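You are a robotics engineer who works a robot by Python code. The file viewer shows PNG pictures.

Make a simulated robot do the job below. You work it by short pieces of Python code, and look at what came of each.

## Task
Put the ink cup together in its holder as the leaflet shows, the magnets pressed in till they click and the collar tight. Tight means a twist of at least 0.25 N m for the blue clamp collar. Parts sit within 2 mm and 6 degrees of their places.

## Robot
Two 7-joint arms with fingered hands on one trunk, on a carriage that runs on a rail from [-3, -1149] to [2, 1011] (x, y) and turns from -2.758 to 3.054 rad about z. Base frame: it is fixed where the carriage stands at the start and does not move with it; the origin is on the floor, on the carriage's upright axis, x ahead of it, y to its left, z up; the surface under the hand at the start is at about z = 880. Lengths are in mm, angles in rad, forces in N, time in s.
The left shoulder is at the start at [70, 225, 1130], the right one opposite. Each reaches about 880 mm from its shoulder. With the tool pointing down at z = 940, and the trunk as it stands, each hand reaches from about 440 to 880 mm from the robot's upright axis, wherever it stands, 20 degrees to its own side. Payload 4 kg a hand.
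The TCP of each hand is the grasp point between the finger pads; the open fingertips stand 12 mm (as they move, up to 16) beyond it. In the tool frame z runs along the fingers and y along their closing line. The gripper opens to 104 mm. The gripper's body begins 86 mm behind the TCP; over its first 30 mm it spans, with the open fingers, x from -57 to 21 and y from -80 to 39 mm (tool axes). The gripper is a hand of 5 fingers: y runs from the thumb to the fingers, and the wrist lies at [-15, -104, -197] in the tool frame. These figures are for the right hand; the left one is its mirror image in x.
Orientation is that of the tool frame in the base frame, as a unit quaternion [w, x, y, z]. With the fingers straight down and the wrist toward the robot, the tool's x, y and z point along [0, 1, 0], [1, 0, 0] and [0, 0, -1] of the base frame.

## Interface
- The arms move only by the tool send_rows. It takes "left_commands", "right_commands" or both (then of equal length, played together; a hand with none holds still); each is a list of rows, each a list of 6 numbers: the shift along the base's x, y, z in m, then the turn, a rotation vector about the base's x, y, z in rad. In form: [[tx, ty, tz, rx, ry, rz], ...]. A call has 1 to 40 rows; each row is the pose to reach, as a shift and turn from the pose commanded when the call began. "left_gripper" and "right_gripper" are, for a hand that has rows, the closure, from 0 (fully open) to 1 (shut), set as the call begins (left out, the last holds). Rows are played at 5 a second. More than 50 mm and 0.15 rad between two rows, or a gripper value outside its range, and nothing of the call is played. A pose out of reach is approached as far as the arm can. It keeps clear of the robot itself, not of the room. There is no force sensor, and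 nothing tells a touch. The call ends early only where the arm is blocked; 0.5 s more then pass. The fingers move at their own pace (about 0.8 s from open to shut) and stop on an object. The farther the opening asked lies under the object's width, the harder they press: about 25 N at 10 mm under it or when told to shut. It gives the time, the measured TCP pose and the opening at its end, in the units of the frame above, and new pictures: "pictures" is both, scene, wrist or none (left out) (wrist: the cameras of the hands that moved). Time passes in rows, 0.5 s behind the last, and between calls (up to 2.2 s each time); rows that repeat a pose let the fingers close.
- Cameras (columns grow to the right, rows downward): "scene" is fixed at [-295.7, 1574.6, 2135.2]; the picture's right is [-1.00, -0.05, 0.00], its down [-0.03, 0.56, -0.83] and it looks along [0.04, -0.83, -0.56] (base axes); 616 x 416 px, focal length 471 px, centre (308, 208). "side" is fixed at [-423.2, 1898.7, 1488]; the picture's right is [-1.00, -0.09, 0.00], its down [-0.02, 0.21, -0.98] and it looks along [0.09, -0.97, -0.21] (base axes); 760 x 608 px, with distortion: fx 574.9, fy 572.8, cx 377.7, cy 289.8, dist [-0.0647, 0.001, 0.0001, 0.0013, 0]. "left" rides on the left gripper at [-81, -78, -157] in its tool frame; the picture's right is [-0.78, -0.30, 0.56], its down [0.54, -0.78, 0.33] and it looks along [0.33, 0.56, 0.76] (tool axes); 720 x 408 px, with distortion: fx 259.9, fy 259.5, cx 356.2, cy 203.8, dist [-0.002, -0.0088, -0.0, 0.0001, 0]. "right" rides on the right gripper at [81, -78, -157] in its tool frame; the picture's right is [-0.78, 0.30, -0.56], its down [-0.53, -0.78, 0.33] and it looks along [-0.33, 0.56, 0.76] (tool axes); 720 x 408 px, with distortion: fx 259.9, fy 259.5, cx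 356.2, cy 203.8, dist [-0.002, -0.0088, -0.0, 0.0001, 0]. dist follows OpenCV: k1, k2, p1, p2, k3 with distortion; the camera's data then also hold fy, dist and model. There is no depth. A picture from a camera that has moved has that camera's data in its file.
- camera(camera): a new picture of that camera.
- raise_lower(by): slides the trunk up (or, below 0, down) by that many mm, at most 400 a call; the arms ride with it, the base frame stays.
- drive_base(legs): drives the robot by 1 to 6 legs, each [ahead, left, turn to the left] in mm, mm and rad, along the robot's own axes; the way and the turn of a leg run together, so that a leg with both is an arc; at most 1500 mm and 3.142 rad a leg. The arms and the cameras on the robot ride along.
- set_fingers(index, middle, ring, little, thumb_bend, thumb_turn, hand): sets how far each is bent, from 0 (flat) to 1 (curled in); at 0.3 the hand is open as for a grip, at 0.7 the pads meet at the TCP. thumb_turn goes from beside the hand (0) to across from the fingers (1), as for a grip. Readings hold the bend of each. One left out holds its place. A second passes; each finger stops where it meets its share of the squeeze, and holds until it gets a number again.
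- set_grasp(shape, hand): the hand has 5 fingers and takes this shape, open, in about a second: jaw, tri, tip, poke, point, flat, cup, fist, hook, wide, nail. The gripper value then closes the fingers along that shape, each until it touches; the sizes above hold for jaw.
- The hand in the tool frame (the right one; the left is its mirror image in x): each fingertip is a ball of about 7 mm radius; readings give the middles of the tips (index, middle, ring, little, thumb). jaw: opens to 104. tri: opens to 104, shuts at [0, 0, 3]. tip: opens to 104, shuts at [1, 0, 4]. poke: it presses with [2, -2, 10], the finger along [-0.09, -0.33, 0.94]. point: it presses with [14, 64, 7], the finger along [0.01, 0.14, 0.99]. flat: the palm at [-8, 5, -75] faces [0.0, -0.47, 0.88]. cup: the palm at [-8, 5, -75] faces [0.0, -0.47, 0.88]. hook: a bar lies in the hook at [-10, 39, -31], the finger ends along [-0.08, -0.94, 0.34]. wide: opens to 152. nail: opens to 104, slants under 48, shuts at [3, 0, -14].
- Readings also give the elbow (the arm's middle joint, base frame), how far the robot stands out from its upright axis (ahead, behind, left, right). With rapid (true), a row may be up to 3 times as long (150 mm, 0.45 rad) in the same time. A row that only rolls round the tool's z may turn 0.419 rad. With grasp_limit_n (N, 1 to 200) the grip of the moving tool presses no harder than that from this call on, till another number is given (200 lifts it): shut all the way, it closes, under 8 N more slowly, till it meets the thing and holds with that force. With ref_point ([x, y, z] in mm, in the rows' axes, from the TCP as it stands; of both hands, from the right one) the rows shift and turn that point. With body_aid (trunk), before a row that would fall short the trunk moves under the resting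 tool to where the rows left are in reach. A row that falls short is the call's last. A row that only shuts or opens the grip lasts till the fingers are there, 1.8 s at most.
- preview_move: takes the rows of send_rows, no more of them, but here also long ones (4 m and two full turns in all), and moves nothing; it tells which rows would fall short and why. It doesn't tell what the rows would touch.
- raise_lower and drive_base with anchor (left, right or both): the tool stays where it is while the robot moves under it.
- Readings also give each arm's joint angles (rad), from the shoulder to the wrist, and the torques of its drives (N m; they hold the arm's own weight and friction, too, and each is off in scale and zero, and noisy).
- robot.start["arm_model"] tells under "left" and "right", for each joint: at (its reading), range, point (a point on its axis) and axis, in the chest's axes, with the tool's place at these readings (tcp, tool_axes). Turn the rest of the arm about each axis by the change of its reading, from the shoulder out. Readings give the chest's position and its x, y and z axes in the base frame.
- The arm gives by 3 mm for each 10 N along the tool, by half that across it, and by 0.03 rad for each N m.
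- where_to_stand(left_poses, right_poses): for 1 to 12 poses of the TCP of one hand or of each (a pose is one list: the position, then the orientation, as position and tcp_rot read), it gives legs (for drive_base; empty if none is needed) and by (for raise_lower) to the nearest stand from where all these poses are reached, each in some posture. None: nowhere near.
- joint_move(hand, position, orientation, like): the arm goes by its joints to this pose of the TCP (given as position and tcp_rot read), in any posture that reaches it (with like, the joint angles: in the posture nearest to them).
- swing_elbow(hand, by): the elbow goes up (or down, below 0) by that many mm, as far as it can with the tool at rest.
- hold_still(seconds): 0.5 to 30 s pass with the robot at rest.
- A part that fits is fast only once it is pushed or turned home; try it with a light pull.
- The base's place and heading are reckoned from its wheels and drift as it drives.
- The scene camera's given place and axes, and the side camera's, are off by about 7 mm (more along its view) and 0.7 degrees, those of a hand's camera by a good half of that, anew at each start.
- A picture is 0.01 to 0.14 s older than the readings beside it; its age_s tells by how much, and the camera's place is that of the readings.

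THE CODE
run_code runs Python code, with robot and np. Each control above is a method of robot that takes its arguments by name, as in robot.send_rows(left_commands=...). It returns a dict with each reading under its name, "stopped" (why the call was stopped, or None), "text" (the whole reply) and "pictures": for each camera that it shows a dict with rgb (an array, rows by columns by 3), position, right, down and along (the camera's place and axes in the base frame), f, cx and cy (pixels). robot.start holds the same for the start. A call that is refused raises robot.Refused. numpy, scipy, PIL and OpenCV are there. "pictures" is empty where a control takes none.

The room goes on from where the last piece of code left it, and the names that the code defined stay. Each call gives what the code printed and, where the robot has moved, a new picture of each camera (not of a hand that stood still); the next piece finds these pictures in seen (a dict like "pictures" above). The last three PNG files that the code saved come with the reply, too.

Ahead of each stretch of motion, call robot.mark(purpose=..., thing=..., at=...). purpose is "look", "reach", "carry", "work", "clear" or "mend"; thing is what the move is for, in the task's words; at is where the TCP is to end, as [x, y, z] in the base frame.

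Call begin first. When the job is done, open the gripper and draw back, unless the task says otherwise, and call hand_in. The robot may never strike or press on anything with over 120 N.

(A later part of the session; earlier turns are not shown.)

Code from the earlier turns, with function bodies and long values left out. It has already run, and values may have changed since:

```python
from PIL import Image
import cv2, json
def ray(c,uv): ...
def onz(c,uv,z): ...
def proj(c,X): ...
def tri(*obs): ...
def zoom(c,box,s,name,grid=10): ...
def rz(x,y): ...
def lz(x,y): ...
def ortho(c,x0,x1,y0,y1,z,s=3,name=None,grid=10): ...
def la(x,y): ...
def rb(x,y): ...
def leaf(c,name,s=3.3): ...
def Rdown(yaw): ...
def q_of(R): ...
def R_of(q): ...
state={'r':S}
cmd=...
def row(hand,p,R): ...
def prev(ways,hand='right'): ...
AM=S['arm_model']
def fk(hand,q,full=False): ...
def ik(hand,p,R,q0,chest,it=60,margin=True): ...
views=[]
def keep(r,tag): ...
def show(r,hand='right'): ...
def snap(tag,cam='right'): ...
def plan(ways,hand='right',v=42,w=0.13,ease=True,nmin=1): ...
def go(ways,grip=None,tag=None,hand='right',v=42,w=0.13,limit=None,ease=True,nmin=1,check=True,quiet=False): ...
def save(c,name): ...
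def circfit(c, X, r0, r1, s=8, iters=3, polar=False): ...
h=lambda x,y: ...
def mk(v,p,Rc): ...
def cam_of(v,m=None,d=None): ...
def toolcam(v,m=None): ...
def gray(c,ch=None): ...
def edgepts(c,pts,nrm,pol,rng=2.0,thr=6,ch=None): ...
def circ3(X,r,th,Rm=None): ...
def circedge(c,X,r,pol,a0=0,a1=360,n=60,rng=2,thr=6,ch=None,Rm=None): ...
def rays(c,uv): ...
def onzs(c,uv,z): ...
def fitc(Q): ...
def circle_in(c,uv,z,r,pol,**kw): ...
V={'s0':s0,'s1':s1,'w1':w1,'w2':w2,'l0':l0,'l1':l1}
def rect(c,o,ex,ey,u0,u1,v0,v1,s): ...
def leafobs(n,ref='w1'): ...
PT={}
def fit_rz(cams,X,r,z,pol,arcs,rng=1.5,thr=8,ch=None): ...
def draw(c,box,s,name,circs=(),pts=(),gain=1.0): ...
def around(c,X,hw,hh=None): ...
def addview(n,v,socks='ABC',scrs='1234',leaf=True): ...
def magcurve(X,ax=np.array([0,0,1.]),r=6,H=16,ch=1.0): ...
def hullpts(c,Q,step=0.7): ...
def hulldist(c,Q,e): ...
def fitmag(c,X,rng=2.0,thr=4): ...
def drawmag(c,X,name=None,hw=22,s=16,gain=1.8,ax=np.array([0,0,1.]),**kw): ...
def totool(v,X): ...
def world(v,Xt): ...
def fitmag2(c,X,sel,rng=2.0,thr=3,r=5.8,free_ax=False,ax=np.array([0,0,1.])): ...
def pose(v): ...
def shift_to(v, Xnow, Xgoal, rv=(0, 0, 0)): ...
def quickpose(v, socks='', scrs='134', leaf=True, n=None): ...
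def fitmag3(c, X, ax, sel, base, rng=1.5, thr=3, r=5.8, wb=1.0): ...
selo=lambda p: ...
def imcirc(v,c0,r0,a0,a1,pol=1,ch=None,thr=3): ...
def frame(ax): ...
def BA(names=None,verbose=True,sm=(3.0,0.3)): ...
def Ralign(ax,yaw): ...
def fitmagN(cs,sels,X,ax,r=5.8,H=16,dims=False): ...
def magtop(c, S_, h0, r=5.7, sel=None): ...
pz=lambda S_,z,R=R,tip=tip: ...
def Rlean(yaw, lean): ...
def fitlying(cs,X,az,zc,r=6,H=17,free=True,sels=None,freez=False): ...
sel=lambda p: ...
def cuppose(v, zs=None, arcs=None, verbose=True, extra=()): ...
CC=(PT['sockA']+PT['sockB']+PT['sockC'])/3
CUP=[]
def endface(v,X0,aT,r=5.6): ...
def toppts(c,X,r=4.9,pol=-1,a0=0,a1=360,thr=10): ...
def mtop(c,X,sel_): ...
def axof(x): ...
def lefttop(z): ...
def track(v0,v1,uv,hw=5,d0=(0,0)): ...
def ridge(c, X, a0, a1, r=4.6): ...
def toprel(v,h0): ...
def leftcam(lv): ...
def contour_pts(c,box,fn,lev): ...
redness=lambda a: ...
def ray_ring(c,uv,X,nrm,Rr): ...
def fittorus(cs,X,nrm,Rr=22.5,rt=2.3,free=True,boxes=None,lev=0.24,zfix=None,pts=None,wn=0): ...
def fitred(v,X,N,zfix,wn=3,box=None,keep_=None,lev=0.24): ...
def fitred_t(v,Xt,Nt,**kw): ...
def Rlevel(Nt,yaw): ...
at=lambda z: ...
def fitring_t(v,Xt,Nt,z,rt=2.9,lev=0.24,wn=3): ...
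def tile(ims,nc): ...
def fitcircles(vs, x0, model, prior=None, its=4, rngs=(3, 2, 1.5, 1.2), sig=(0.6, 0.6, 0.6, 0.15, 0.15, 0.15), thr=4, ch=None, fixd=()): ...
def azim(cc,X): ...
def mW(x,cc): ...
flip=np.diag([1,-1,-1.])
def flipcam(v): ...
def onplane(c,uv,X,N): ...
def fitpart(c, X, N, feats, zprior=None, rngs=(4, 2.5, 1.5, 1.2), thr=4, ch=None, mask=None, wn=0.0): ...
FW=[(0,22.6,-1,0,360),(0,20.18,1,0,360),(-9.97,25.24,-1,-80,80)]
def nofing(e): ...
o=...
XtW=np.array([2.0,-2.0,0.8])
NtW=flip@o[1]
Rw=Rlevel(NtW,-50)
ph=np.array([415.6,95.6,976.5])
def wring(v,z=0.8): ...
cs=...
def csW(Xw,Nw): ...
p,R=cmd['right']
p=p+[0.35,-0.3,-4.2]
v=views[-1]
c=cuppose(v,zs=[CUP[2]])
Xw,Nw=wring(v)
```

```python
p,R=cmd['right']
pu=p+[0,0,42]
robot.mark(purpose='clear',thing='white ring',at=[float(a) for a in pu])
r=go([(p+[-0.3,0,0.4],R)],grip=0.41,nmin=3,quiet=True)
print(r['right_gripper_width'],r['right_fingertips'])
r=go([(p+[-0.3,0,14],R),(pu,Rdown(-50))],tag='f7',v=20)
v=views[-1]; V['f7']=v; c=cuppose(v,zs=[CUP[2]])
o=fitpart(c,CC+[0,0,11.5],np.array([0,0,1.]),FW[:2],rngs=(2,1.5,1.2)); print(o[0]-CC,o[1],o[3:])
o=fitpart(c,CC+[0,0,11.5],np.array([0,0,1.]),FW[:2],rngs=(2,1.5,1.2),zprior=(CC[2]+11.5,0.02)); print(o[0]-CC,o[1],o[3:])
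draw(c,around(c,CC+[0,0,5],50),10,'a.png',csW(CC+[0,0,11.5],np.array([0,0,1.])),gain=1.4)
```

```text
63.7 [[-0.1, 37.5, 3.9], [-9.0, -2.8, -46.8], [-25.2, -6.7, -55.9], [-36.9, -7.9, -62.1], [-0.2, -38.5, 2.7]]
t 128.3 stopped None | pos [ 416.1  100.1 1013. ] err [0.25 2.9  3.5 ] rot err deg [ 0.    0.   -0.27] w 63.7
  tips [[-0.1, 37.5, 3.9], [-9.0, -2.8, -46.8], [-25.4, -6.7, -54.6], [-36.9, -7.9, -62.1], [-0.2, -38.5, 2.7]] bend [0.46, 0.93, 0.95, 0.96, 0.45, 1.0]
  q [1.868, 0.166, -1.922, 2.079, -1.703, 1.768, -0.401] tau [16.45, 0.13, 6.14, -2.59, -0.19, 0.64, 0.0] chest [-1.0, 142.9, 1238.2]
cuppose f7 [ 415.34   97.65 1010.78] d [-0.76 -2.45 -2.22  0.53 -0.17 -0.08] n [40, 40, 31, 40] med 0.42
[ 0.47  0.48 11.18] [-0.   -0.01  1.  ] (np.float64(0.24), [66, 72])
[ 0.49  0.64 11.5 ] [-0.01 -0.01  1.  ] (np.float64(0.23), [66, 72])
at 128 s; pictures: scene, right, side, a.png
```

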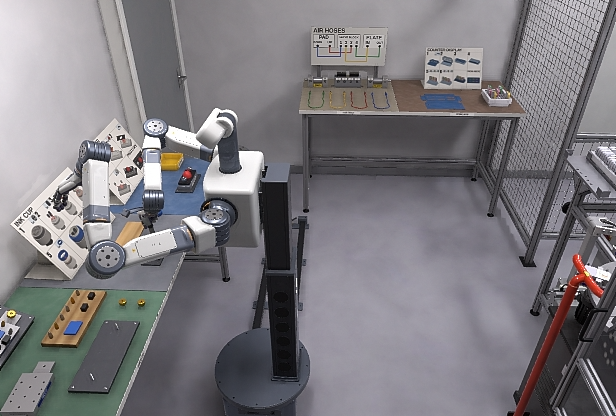

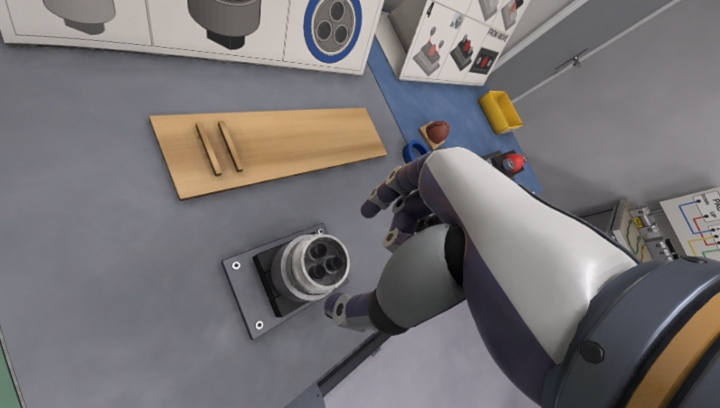

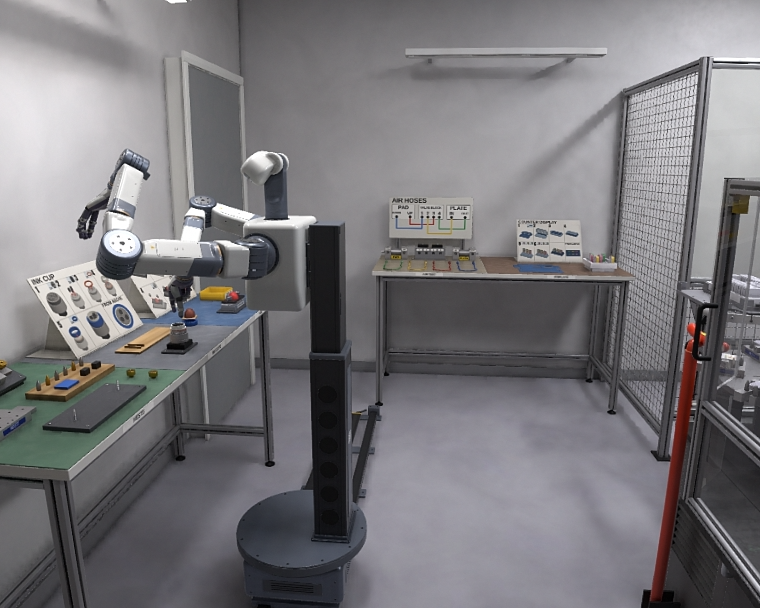

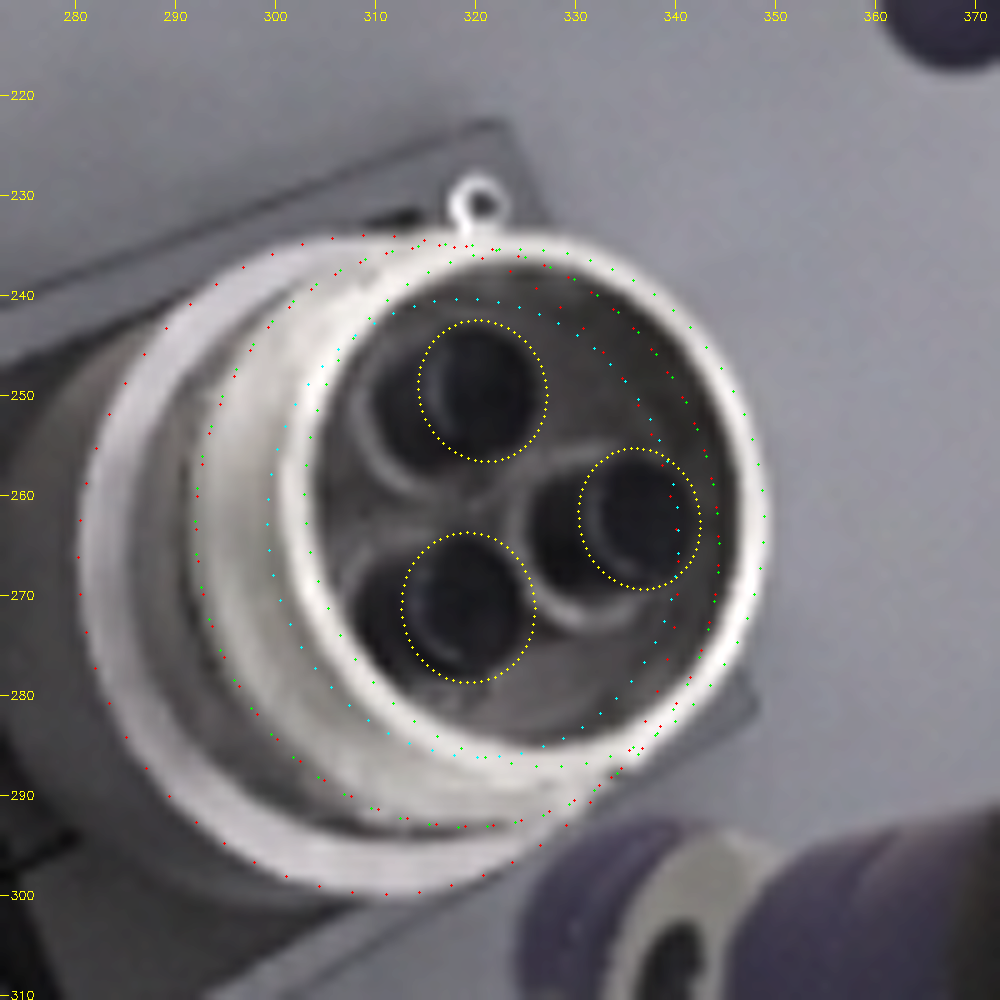

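```python
T={w['tag']:w for w in views}
BC=np.array([510,-196,890.])
cand=[]
for w in views:
    if w['hand']!='right': continue
    cc=cam_of(w); u=proj(cc,BC)[0]; dist=np.linalg.norm(cc['position']-BC)
    if 20<u[0]<700 and 20<u[1]<390 and (BC-cc['position'])@cc['along']>0:
        b=around(cc,BC,50); a=np.asarray(cc['rgb']).astype(float)[b[1]:b[3],b[0]:b[2]]; nb=((a[...,2]>2.0*a[...,0]+10)).sum()
        cand.append((nb,w['tag'],dist.round(),u.round()))
cand.sort(key=lambda x:-x[0]); print(cand[:16])
ims=[]
for nb,t,d_,u in cand[:9]:
    cc=cam_of(T[t]); hw=int(260*50/d_); im=np.clip(zoom(cc,around(cc,BC,hw),480/(2*hw),None)*1.5,0,255).astype(np.uint8); cv2.putText(im,t,(200,460),0,1,(255,255,255),2); ims.append(im)
Image.fromarray(tile(ims,3)).save('a.png')
```

```text
[(np.int64(1865), 'L6', np.float64(309.0), array([308.,  63.])), (np.int64(1826), 'a2', np.float64(336.0), array([487., 367.])), (np.int64(1589), 'L9', np.float64(414.0), array([573., 142.])), (np.int64(1587), 'L14', np.float64(416.0), array([573., 144.])), (np.int64(1586), 'L13', np.float64(417.0), array([572., 144.])), (np.int64(1572), 'L12', np.float64(416.0), array([573., 143.])), (np.int64(1567), 'L8', np.float64(417.0), array([572., 145.])), (np.int64(1564), 'L10', np.float64(416.0), array([573., 143.])), (np.int64(1562), 'L11', np.float64(416.0), array([573., 144.])), (np.int64(1507), 'L7', np.float64(419.0), array([569., 151.])), (np.int64(1320), 'b2b', np.float64(325.0), array([506., 369.])), (np.int64(1316), 'c2', np.float64(326.0), array([505., 369.])), (np.int64(1269), 'b2', np.float64(326.0), array([508., 371.])), (np.int64(1159), 'L16', np.float64(436.0), array([538., 163.])), (np.int64(1154), 'L15', np.float64(436.0), array([538., 163.])), (np.int64(963), 'e3', np.float64(401.0), array([470.,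 134.]))]
at 128 s; pictures: a.png
```

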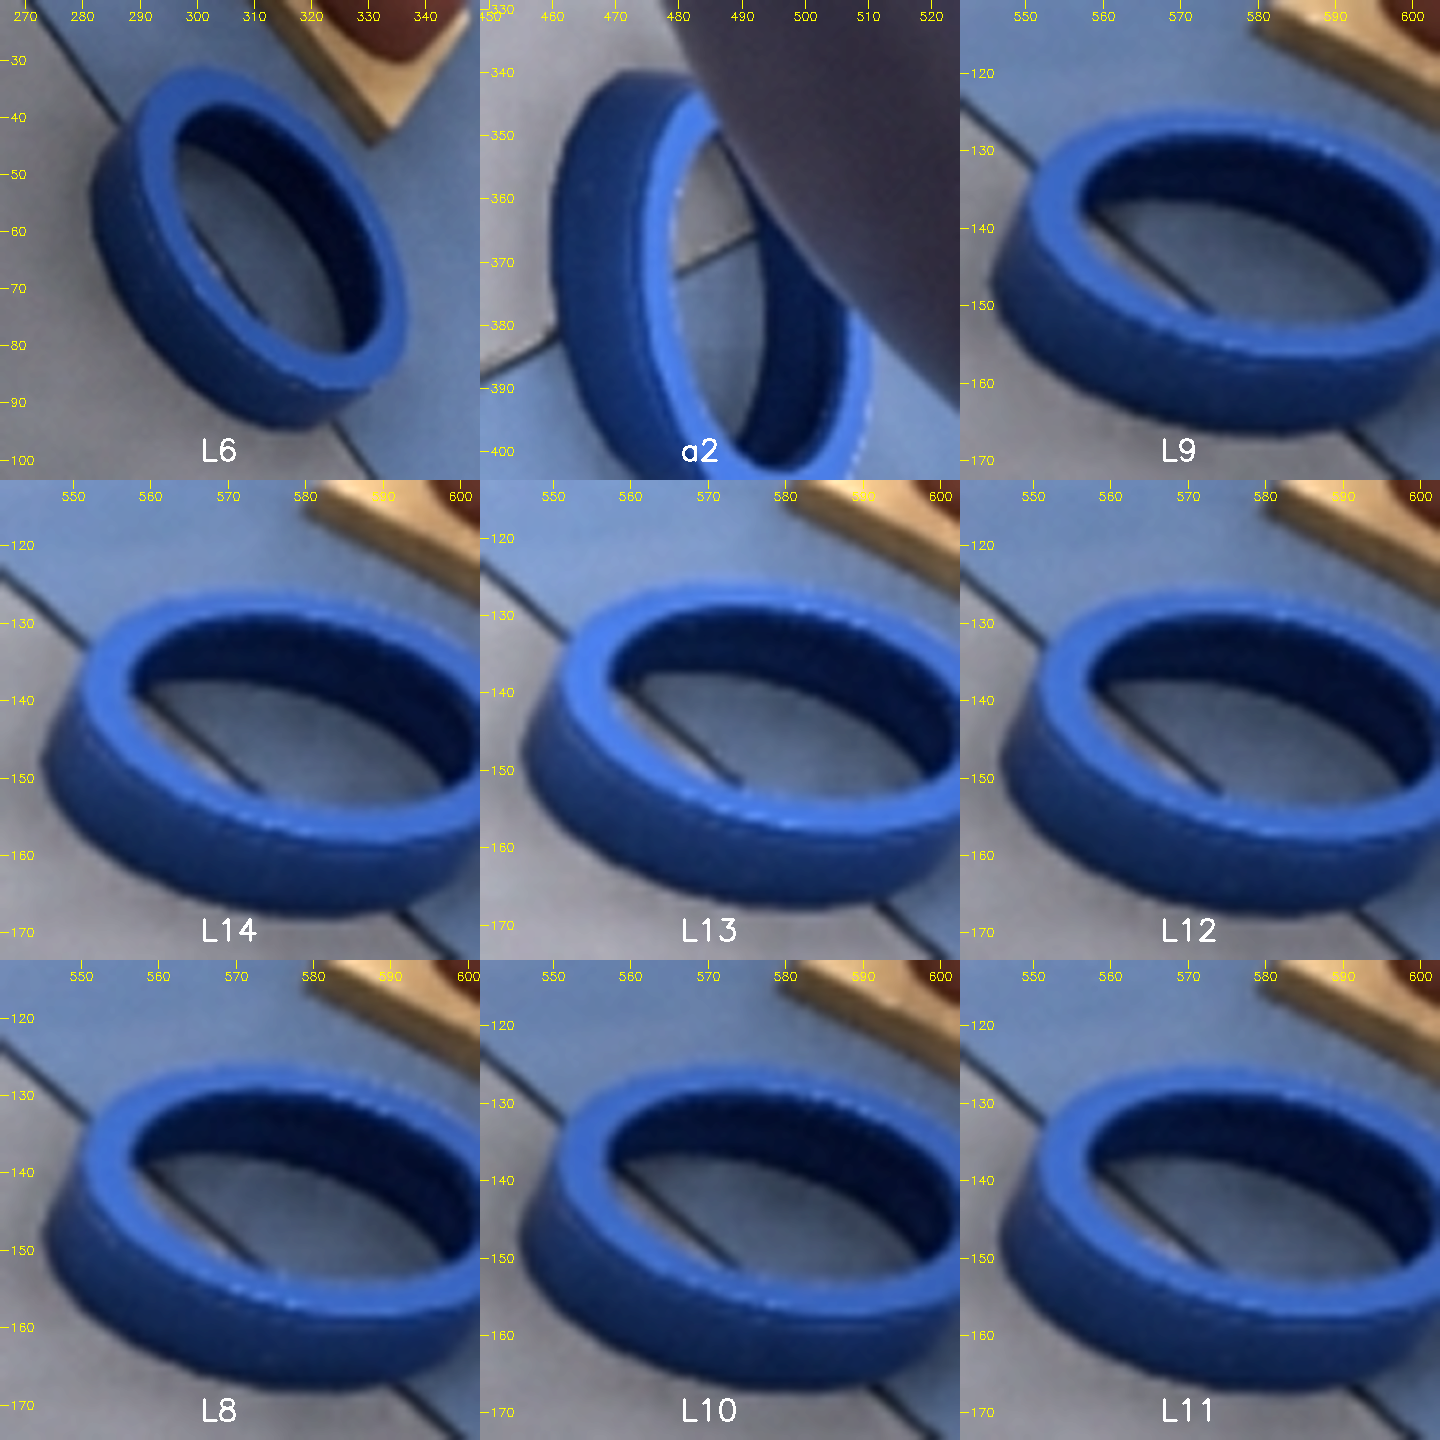

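```python
c6=cam_of(T['L6']); c9=cam_of(T['L9']); ca=cam_of(T['a2'])
P6=np.array([(304.5,37.8),(296.3,46),(301,61),(313,76.5),(325,81.8),(332.3,73),(328,58),(317,44)])
P9=np.array([(557,137.5),(574,128),(590,131.5),(602.5,143),(586,152.7),(568,149)])
Pa=np.array([(486,349),(479,360),(479,380),(486,398),(496,403.5),(506,385)])
for z in (896,899,902):
    print(z,fitc(onzs(c6,P6,z))[0],fitc(onzs(c9,P9,z))[0],fitc(onzs(ca,Pa,z))[0])
```

```text
896 [ 507.47 -200.36   22.47] [ 505.91 -197.16   22.43] [ 506.88 -201.17   23.11]
899 [ 507.01 -196.22   22.1 ] [ 503.44 -193.64   22.15] [ 502.34 -199.51   22.72]
902 [ 506.55 -192.09   21.72] [ 500.96 -190.12   21.86] [ 497.8  -197.85   22.32]
at 128 s; pictures: none, as the robot has not moved
```

```python
def mB(x,cc):
    az=azim(cc,x); P=lambda z:np.array([x[0],x[1],z])
    return [(P(x[2]),x[3],1,0,360),(P(x[2]),x[4],-1,az-75,az+75),(P(x[5]),x[6],1,az-75,az+75)]
xB,cams=fitcircles([T['L6'],T['a2'],T['L9'],T['L16']],[507.5,-200.5,896,22.8,28.5,881,29.5],mB,rngs=(4,3,2,1.5),thr=5,ch=[0,0.3,0.7],sig=(.8,.8,.8,.3,.3,.3),prior=lambda x:[(x[6]-x[4]-0.7)*10])
ims=[draw(cc,around(cc,BC,45),8,None,[(X,r_) for X,r_,*_ in mB(xB,cc)],gain=1.6) for i,cc in enumerate(cams)]
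Image.fromarray(tile(ims,2)).save('a.png')
# leaflet
best=[]
for w in views:
    cc=cam_of(w); u=proj(cc,[[720,60,960],[720,-100,960],[720,200,960]]); 
    if (u[:,0]>20).all() and (u[:,0]<700).all() and (u[:,1]>60).all() and (u[:,1]<350).all(): best.append((np.linalg.norm(cc['position']-[720,60,960]).round(),w['tag'],w['hand']))
print(sorted(best)[:8])
```

```text
fit [ 507.2  -200.07  896.52   22.85   29.72  880.42   29.75] med 0.47 [[72, 30, 30], [51, 25, 29], [64, 30, 29], [72, 30, 29]]
  d [[-0.11 -0.17  0.06  0.05 -0.05 -0.11]
 [ 0.3   0.08 -0.17  0.23  0.01  0.14]
 [ 0.06 -0.3   0.18 -0.37  0.04 -0.02]
 [-0.22  0.52 -0.06 -0.38 -0.01 -0.07]]
[(np.float64(363.0), 'g1', 'right'), (np.float64(381.0), 'w2', 'right'), (np.float64(402.0), 'm1a', 'right'), (np.float64(438.0), 'm1d', 'right'), (np.float64(439.0), 'm1e', 'right'), (np.float64(439.0), 'm1f', 'right'), (np.float64(440.0), 'p1', 'right'), (np.float64(440.0), 'p4', 'right')]
at 128 s; pictures: a.png
```

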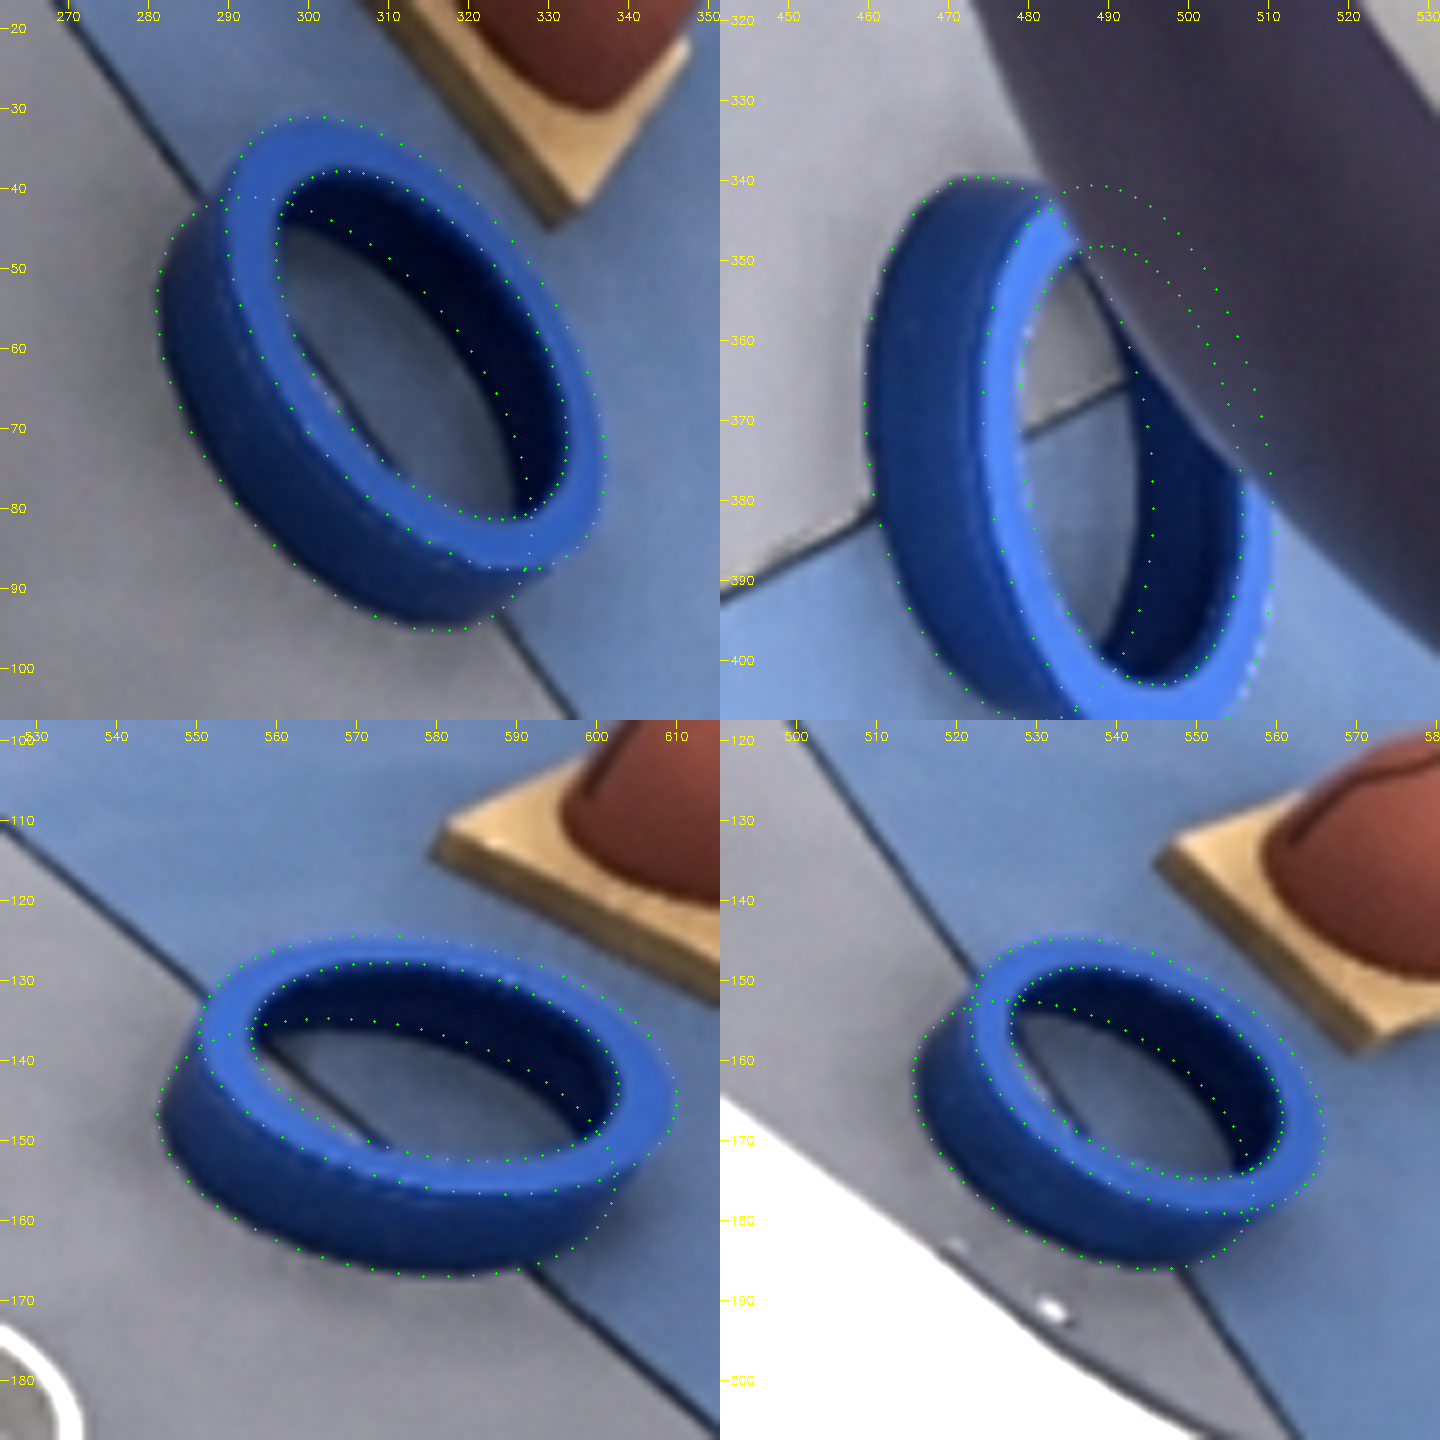

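```python
save(cam_of(T['g1']),'a.png'); save(cam_of(T['w2']),'b.png')
```

```text
at 128 s; pictures: a.png, b.png
```

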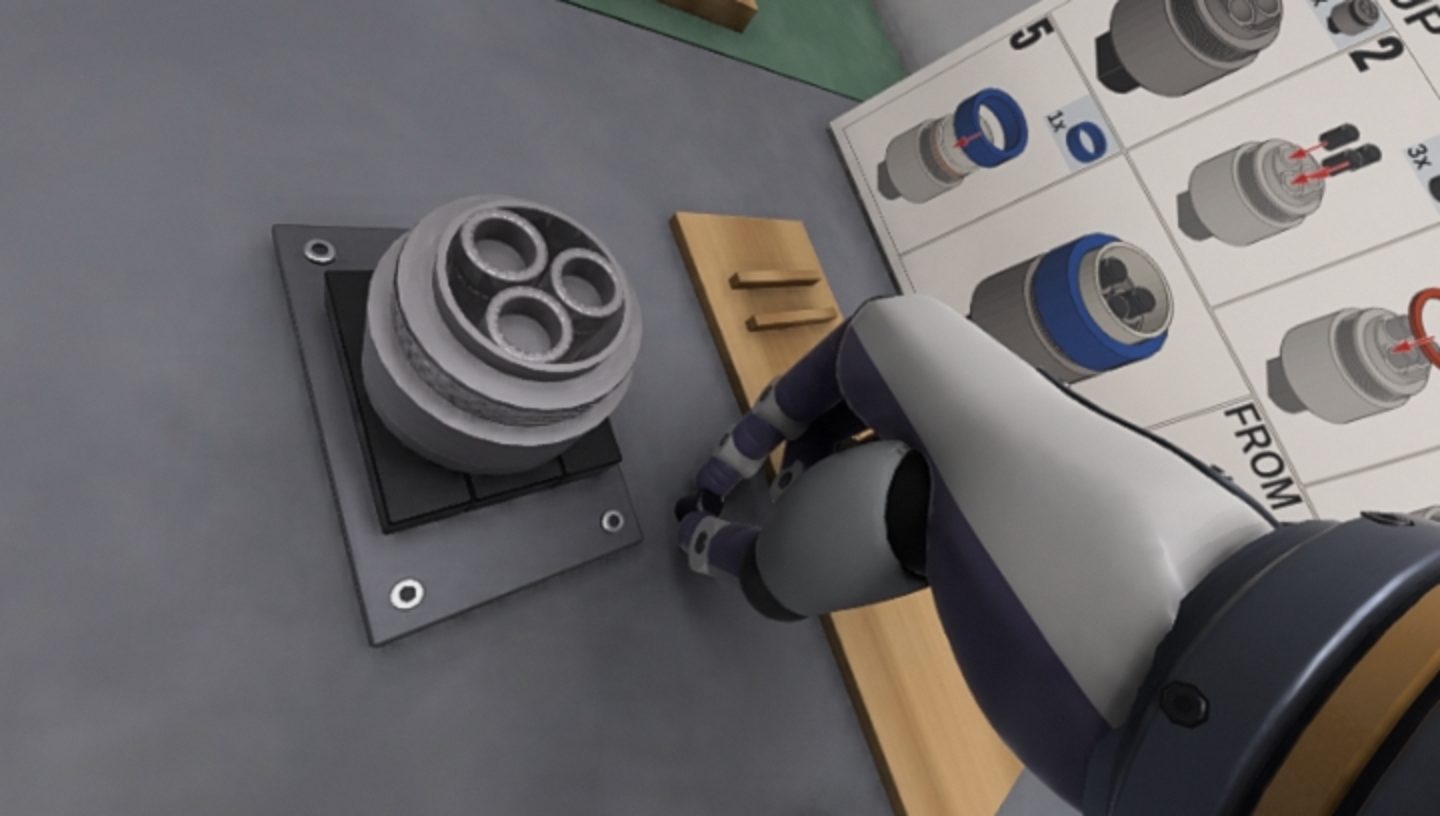

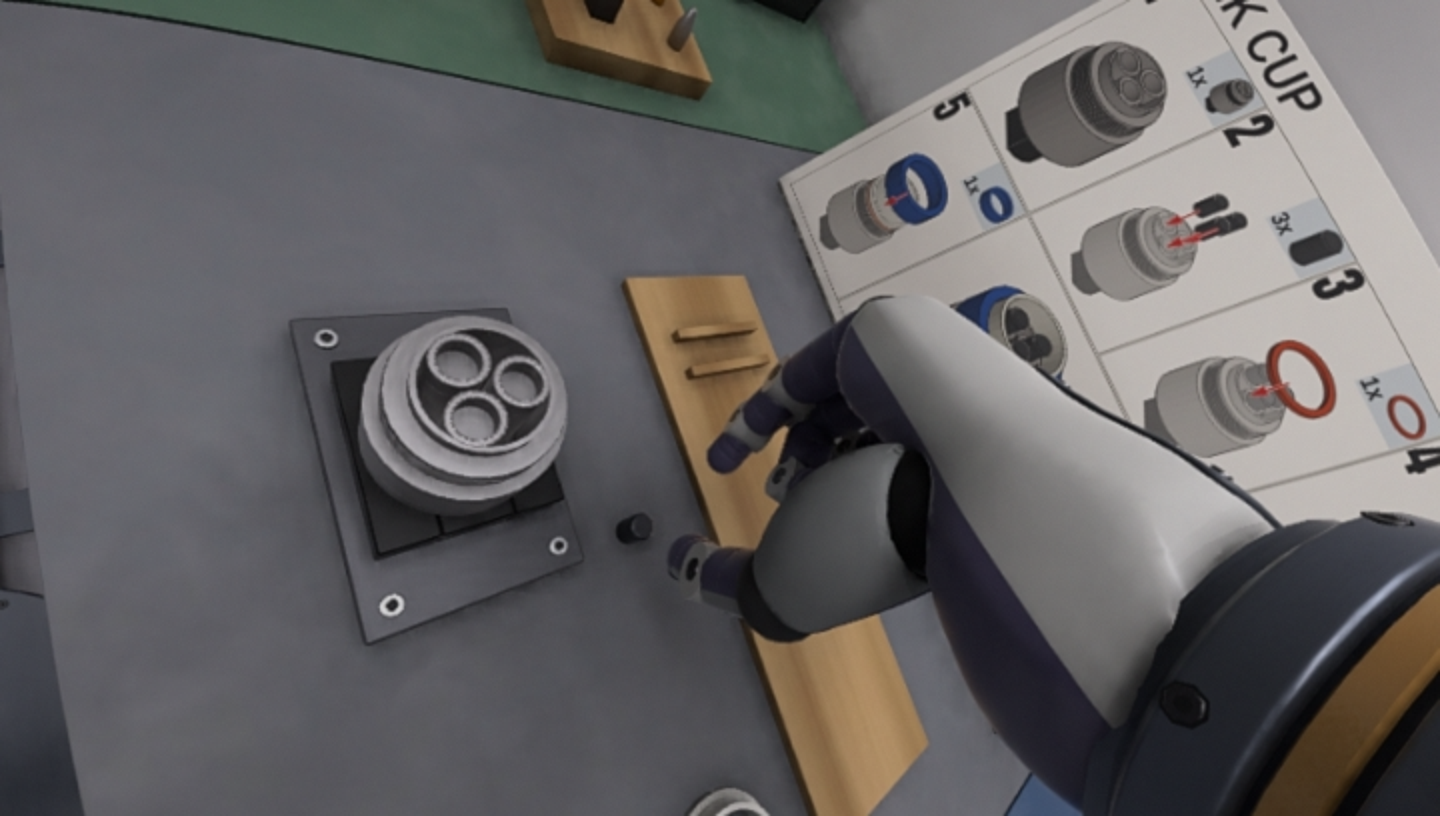

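```python
a=ortho(cam_of(T['L6']),440,620,-340,-140,888,3); b=ortho(cam_of(T['L16']),440,620,-340,-140,888,3); 
Image.fromarray(tile([a,b],2)).save('a.png')
# camera-bundle guess of the pad's top
for t in ['L6','L16','f7','f2','f1']:
    print(t,proj(cam_of(T[t]),[[555,-285,888],[555,-285,930]]).round())
ims=[]
for t in ['L16','f7','f2']:
    cc=cam_of(T[t]); ims.append(draw(cc,around(cc,[555,-285,900],45),5,None,pts=[[555,-285,z] for z in (890,910,930)]))
Image.fromarray(tile(ims,3)).save('b.png')
```

```text
L6 [[322.   5.]
 [346. -23.]]
L16 [[570. 134.]
 [593. 111.]]
f7 [[431. 129.]
 [448. 117.]]
f2 [[436. 132.]
 [466. 111.]]
f1 [[425. 143.]
 [452. 125.]]
at 128 s; pictures: a.png, b.png
```

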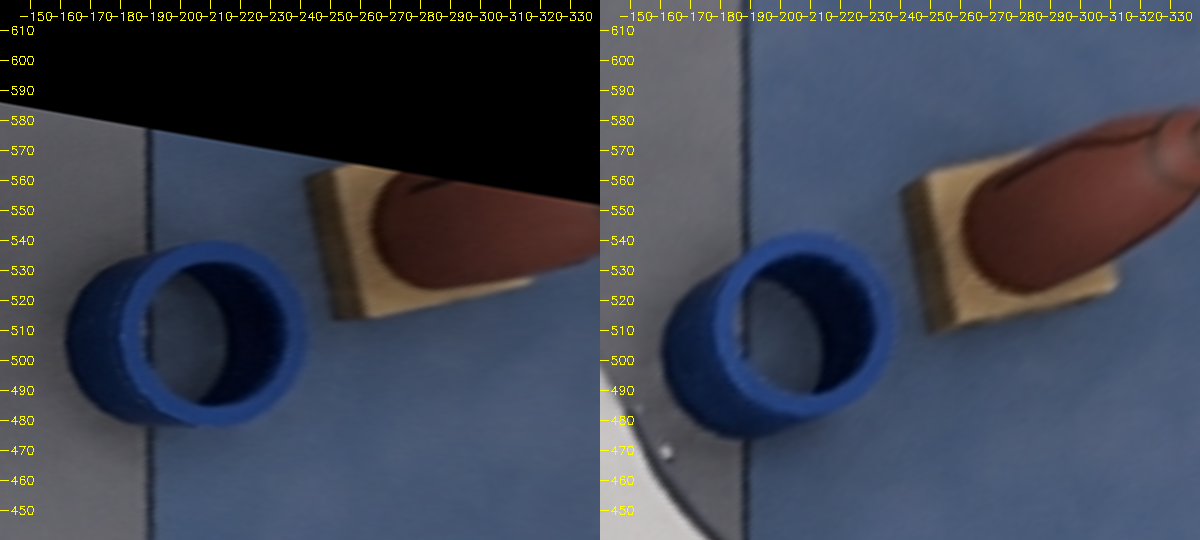

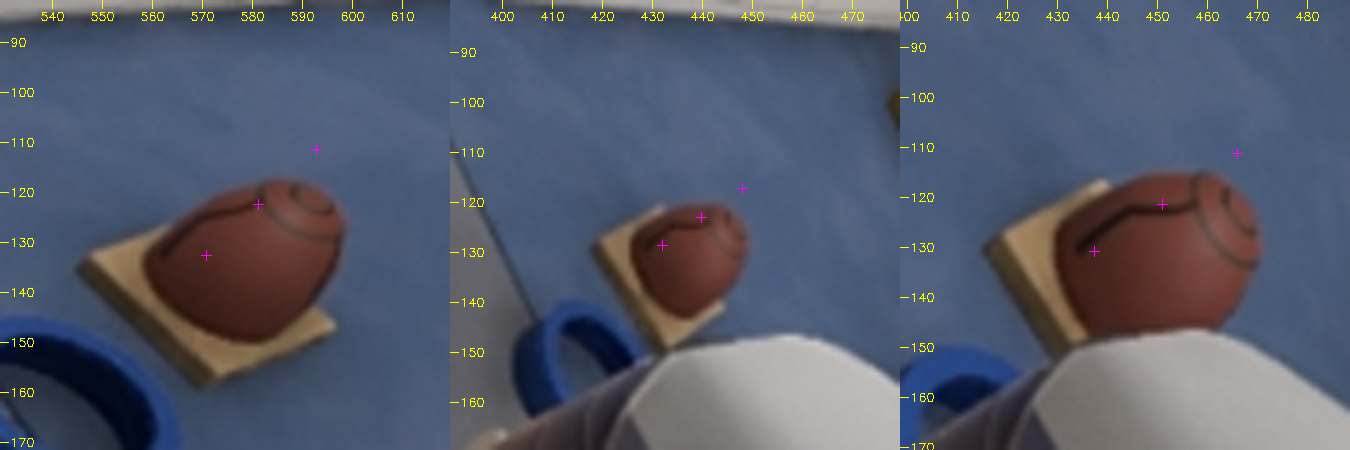

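```python
for y0 in (10,):
  for y1,y2 in ((65,-145),(55,-135)):
    ways=[([470,-80,990],-20),([507,-200,925],y0),([507,-200,892],y0),([507,-200,925],y0),([440,30,1010],(y0+y1)/2),([415,98,1005],y1),([415,98,960],y1)]+[([415,98,958],y) for y in np.linspace(y1,y2,8)[1:]]+[([415,98,958],y) for y in np.linspace(y2,y1,8)[1:]]
    try: print(y0,y1,y2,prev(ways[:14])['text'][:400])
    except Exception as e: print(e)
print(AM['right']['range'])
ch=np.array(state['r']['chest position']); q=np.array(state['r']['right_joint angles'])
for y in list(range(-50,91,20)):
    o=ik('right',[415,98,958],Rdown(y),q,ch); q=o[0]; print(y,o[0].round(2),round(o[1],1),round(o[2],2),o[3],o[4].round())
q=np.array(state['r']['right_joint angles'])
for y in list(range(-50,-171,-20)):
    o=ik('right',[415,98,958],Rdown(y),q,ch); q=o[0]; print(y,o[0].round(2),round(o[1],1),round(o[2],2),o[3],o[4].round())
```

```text
10 65 -145 every row is in reach
right fingertips at the last pose, as now bent (base frame): [[383.0, 78.0, 955.0], [412.0, 109.0, 1006.0], [406.0, 124.0, 1014.0], [400.0, 135.0, 1021.0], [446.0, 122.0, 956.0]]
10 55 -135 every row is in reach
right fingertips at the last pose, as now bent (base frame): [[387.0, 73.0, 955.0], [410.0, 108.0, 1006.0], [402.0, 122.0, 1014.0], [394.0, 132.0, 1021.0], [442.0, 127.0, 956.0]]
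[[-1.15192, 2.96706], [-0.40143, 2.56563], [-2.56563, 2.56563], [0.03491, 2.51327], [-2.86234, 2.86234], [-2.00713, 2.00713], [-3.00197, 3.00197]]
-50 [ 1.88  0.08 -2.11  2.06 -1.75  1.59 -0.33] 0.0 0.42 6 [ 396.  -93. 1331.]
-30 [ 1.85  0.18 -2.1   2.18 -1.99  1.56 -0.57] 0.0 0.33 4 [ 396. -125. 1321.]
-10 [ 1.77  0.33 -2.06  2.28 -2.25  1.5  -0.89] 0.0 0.24 4 [ 392. -175. 1295.]
10 [ 1.65  0.52 -1.96  2.33 -2.43  1.38 -1.32] 0.0 0.18 4 [ 373. -235. 1254.]
30 [ 1.49  0.69 -1.8   2.33 -2.45  1.19 -1.82] 0.0 0.19 4 [ 343. -283. 1210.]
50 [ 1.47  0.77 -1.77  2.27 -2.27  0.93 -2.3 ] 0.0 0.24 4 [ 324. -306. 1209.]
70 [ 1.8   0.71 -2.13  2.17 -1.91  0.52 -2.75] 0.0 0.25 7 [ 334. -290. 1290.]
90 [ 1.32  0.76 -1.53  2.03 -1.57  0.92 -3.  ] 157.4 0.0 7 [ 320. -303. 1174.]
-50 [ 1.88  0.08 -2.11  2.06 -1.75  1.59 -0.33] 0.0 0.42 6 [ 396.  -93. 1331.]
-70 [ 1.88  0.03 -2.11  1.92 -1.52  1.62 -0.13] 0.0 0.39 6 [ 397.  -76. 1331.]
-90 [ 1.85  0.02 -2.11  1.79 -1.33  1.65  0.06] 0.0 0.36 6 [ 398.  -70. 1324.]
-110 [ 1.82  0.03 -2.1   1.68 -1.17  1.67  0.25] 0.0 0.34 6 [ 401.  -76. 1313.]
-130 [ 1.78  0.08 -2.07  1.59 -1.04  1.66  0.47] 0.0 0.34 6 [ 404.  -91. 1298.]
-150 [ 1.73  0.15 -2.02  1.54 -0.95  1.63  0.71] 0.0 0.37 6 [ 405. -116. 1282.]
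-170 [ 1.67  0.25 -1.95  1.54 -0.9   1.57  0.98] 0.0 0.44 6 [ 402. -149. 1263.]
at 128 s; pictures: scene, side
```

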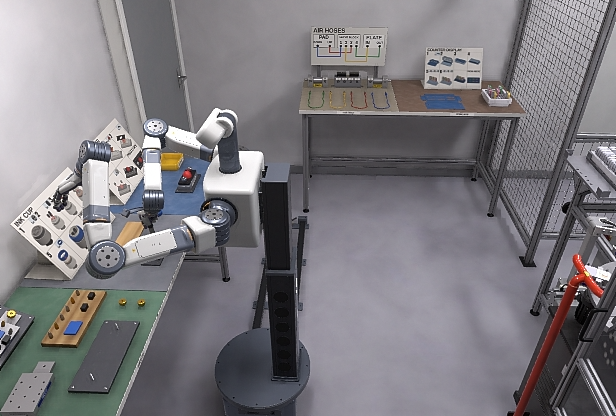

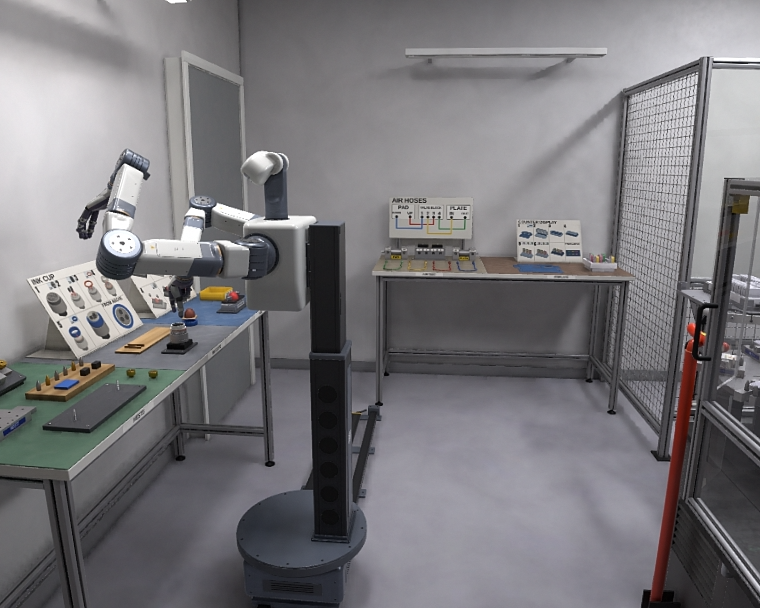

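```python
ways=[([415,98,1005],-50)]+[([415,98,958],y) for y in range(-50,-271,-10)]
print(prev(ways)['text'][:900])
print(state['r']['left_position'],state['r'].get('left_elbow'),[k for k in state['r'] if k!='pictures'])
```

```text
right hand would fall short: row 21, 22, 23, 24 (row 21: joint 3 at its end (1 is at the shoulder); short by 2.0 mm and 0.716 rad; another posture of the arm reaches the last pose; with body_aid the robot looks for a place from which the rows are in reach)
right fingertips at the last pose, as now bent (base frame): [[414.0, 138.0, 955.0], [423.0, 97.0, 1006.0], [439.0, 93.0, 1014.0], [451.0, 92.0, 1021.0], [414.0, 61.0, 956.0]]
[498.9, 344.1, 1297.3] [325.4, 587.2, 1280.5] ['stopped', 'text', 'clock', 'left_position', 'left_tcp_rot', 'left_gripper_width', 'left_shape', 'left_bend', 'left_fingertips', 'left_joint angles', 'left_joint torques', 'left_elbow', 'right_position', 'right_tcp_rot', 'right_gripper_width', 'right_shape', 'right_bend', 'right_fingertips', 'right_joint angles', 'right_joint torques', 'right_elbow', "right joints allow a turn about the tool's z of", 'trunk travel left (down, up)', 'robot x, y, heading', 'stands out', 'chest position', 'chest axes']
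at 128 s; pictures: scene, side
```

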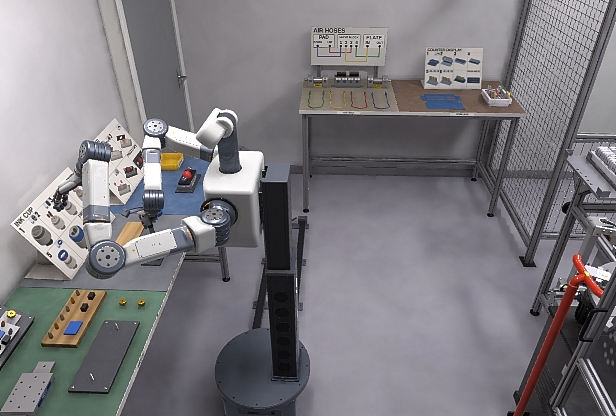

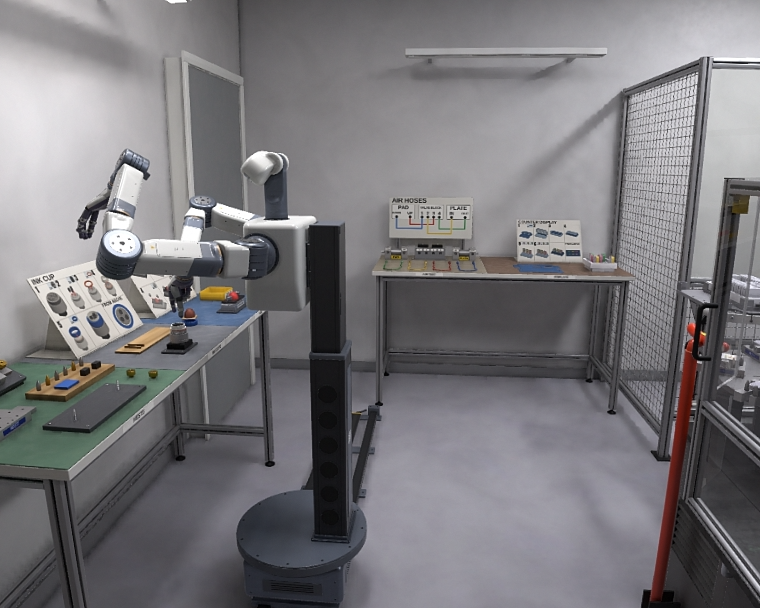

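```python
robot.mark(purpose='reach',thing='blue clamp collar',at=[507.0,-199.0,892.5])
r=robot.set_grasp(shape='tri',hand='right'); show(r)
ph=np.array([507.2,-200.5,918.0])
ways=[([455,-20,1000],-35),([498,-175,950],-5),(ph,0)]
pr=prev(ways+[([507.2,-200.5,891.5],0)]); print(pr['text'])
```

```text
t 129.2 stopped None | pos [ 416.1  100.  1012.5] err [0.25 2.8  3.  ] rot err deg [-0.04  0.11 -0.27] w 97.3
  tips [[7.9, 57.6, 3.4], [-8.7, 55.8, 4.4], [-25.4, -6.7, -54.6], [-36.9, -7.9, -62.1], [0.4, -59.4, 1.5]] bend [0.3, 0.32, 0.95, 0.96, 0.33, 0.98]
  q [1.866, 0.166, -1.922, 2.077, -1.703, 1.766, -0.401] tau [16.75, -0.84, 6.41, -2.04, -0.25, 0.62, 0.03] chest [-0.9, 143.0, 1238.2]
every row is in reach
right fingertips at the last pose, as now bent (base frame): [[565.0, -190.0, 890.0], [564.0, -208.0, 889.0], [499.0, -224.0, 948.0], [498.0, -236.0, 955.0], [447.0, -198.0, 891.0]]
at 129 s; pictures: scene, right, side
```

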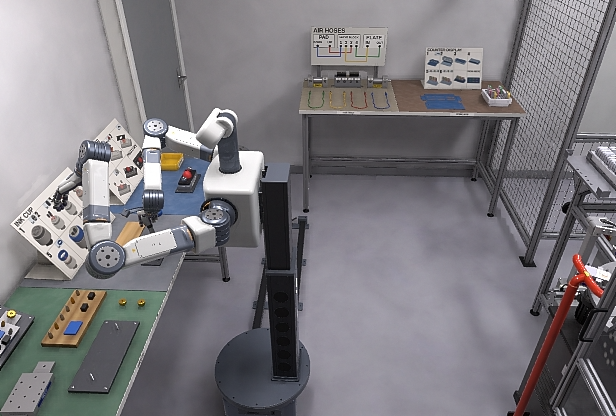

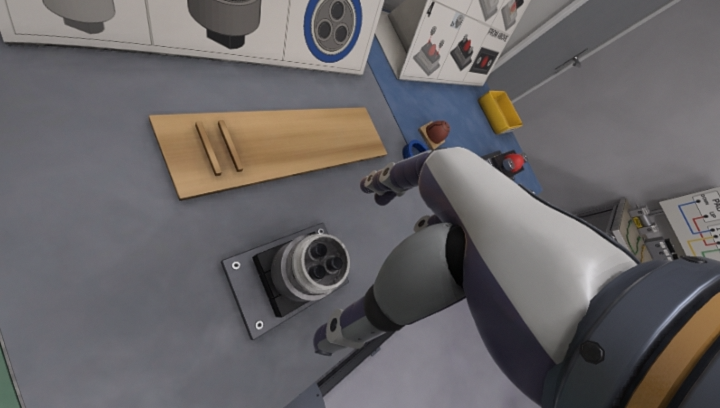

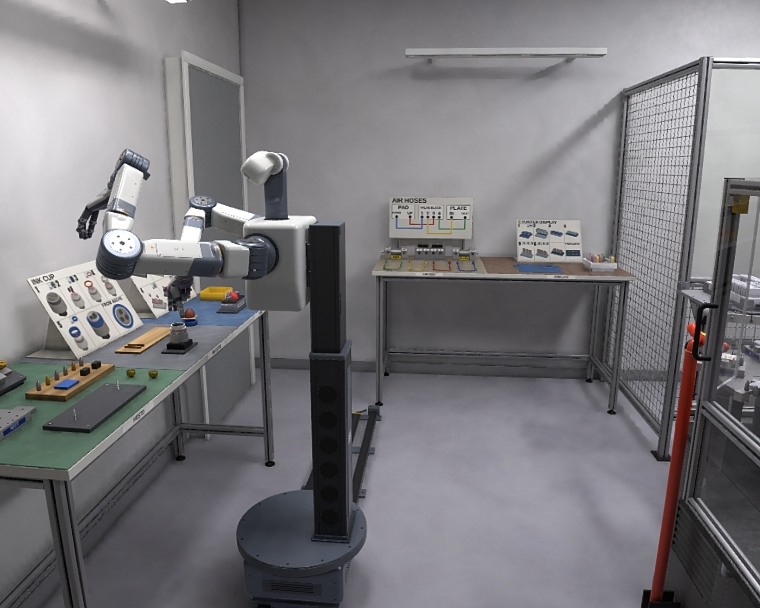

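```python
r=go(ways,grip=0.25,tag='k1')
v=views[-1]
def mB2(x,cc):
    az=azim(cc,x); P=lambda z:np.array([x[0],x[1],z])
    return [(P(x[2]),x[3],1,0,360),(P(x[2]),x[4],-1,az-75,az+75),(P(x[5]),x[6],1,az-75,az+75)]
xs,cams=fitcircles([v],xB[:2],lambda x,cc:mB2(np.r_[x,xB[2:]],cc),rngs=(4,3,2,1.5),sig=(.05,.05,.5,.01,.01,.01),thr=5,ch=[0,0.3,0.7])
c=cams[0]
draw(c,around(c,BC,60),8,'a.png',[(X,r_) for X,r_,*_ in mB2(np.r_[xs,xB[2:]],c)],gain=1.6)
```

```text
t 131.7 stopped None | pos [ 504.6 -197.4  918.7] err [-2.6  3.1  0.7] rot err deg [ 0.08 -0.24 -0.16] w 78.1
  tips [[8.9, 45.5, 4.6], [-8.3, 46.3, 4.1], [-25.4, -6.7, -54.6], [-35.7, -7.7, -62.7], [-0.5, -46.8, 3.1]] bend [0.39, 0.4, 0.95, 0.96, 0.4, 0.99]
  q [1.763, 1.293, -2.189, 2.059, -2.382, 0.785, -1.979] tau [11.89, -3.71, 7.96, 0.52, -0.39, -0.52, 0.0] chest [-0.3, 142.5, 1238.0]
fit [ 505.27 -199.39] med 0.5 [[71, 29, 25]]
  d [[-0.   -0.   -1.57  0.    0.   -0.  ]]
at 132 s; pictures: scene, right, side, a.png
```

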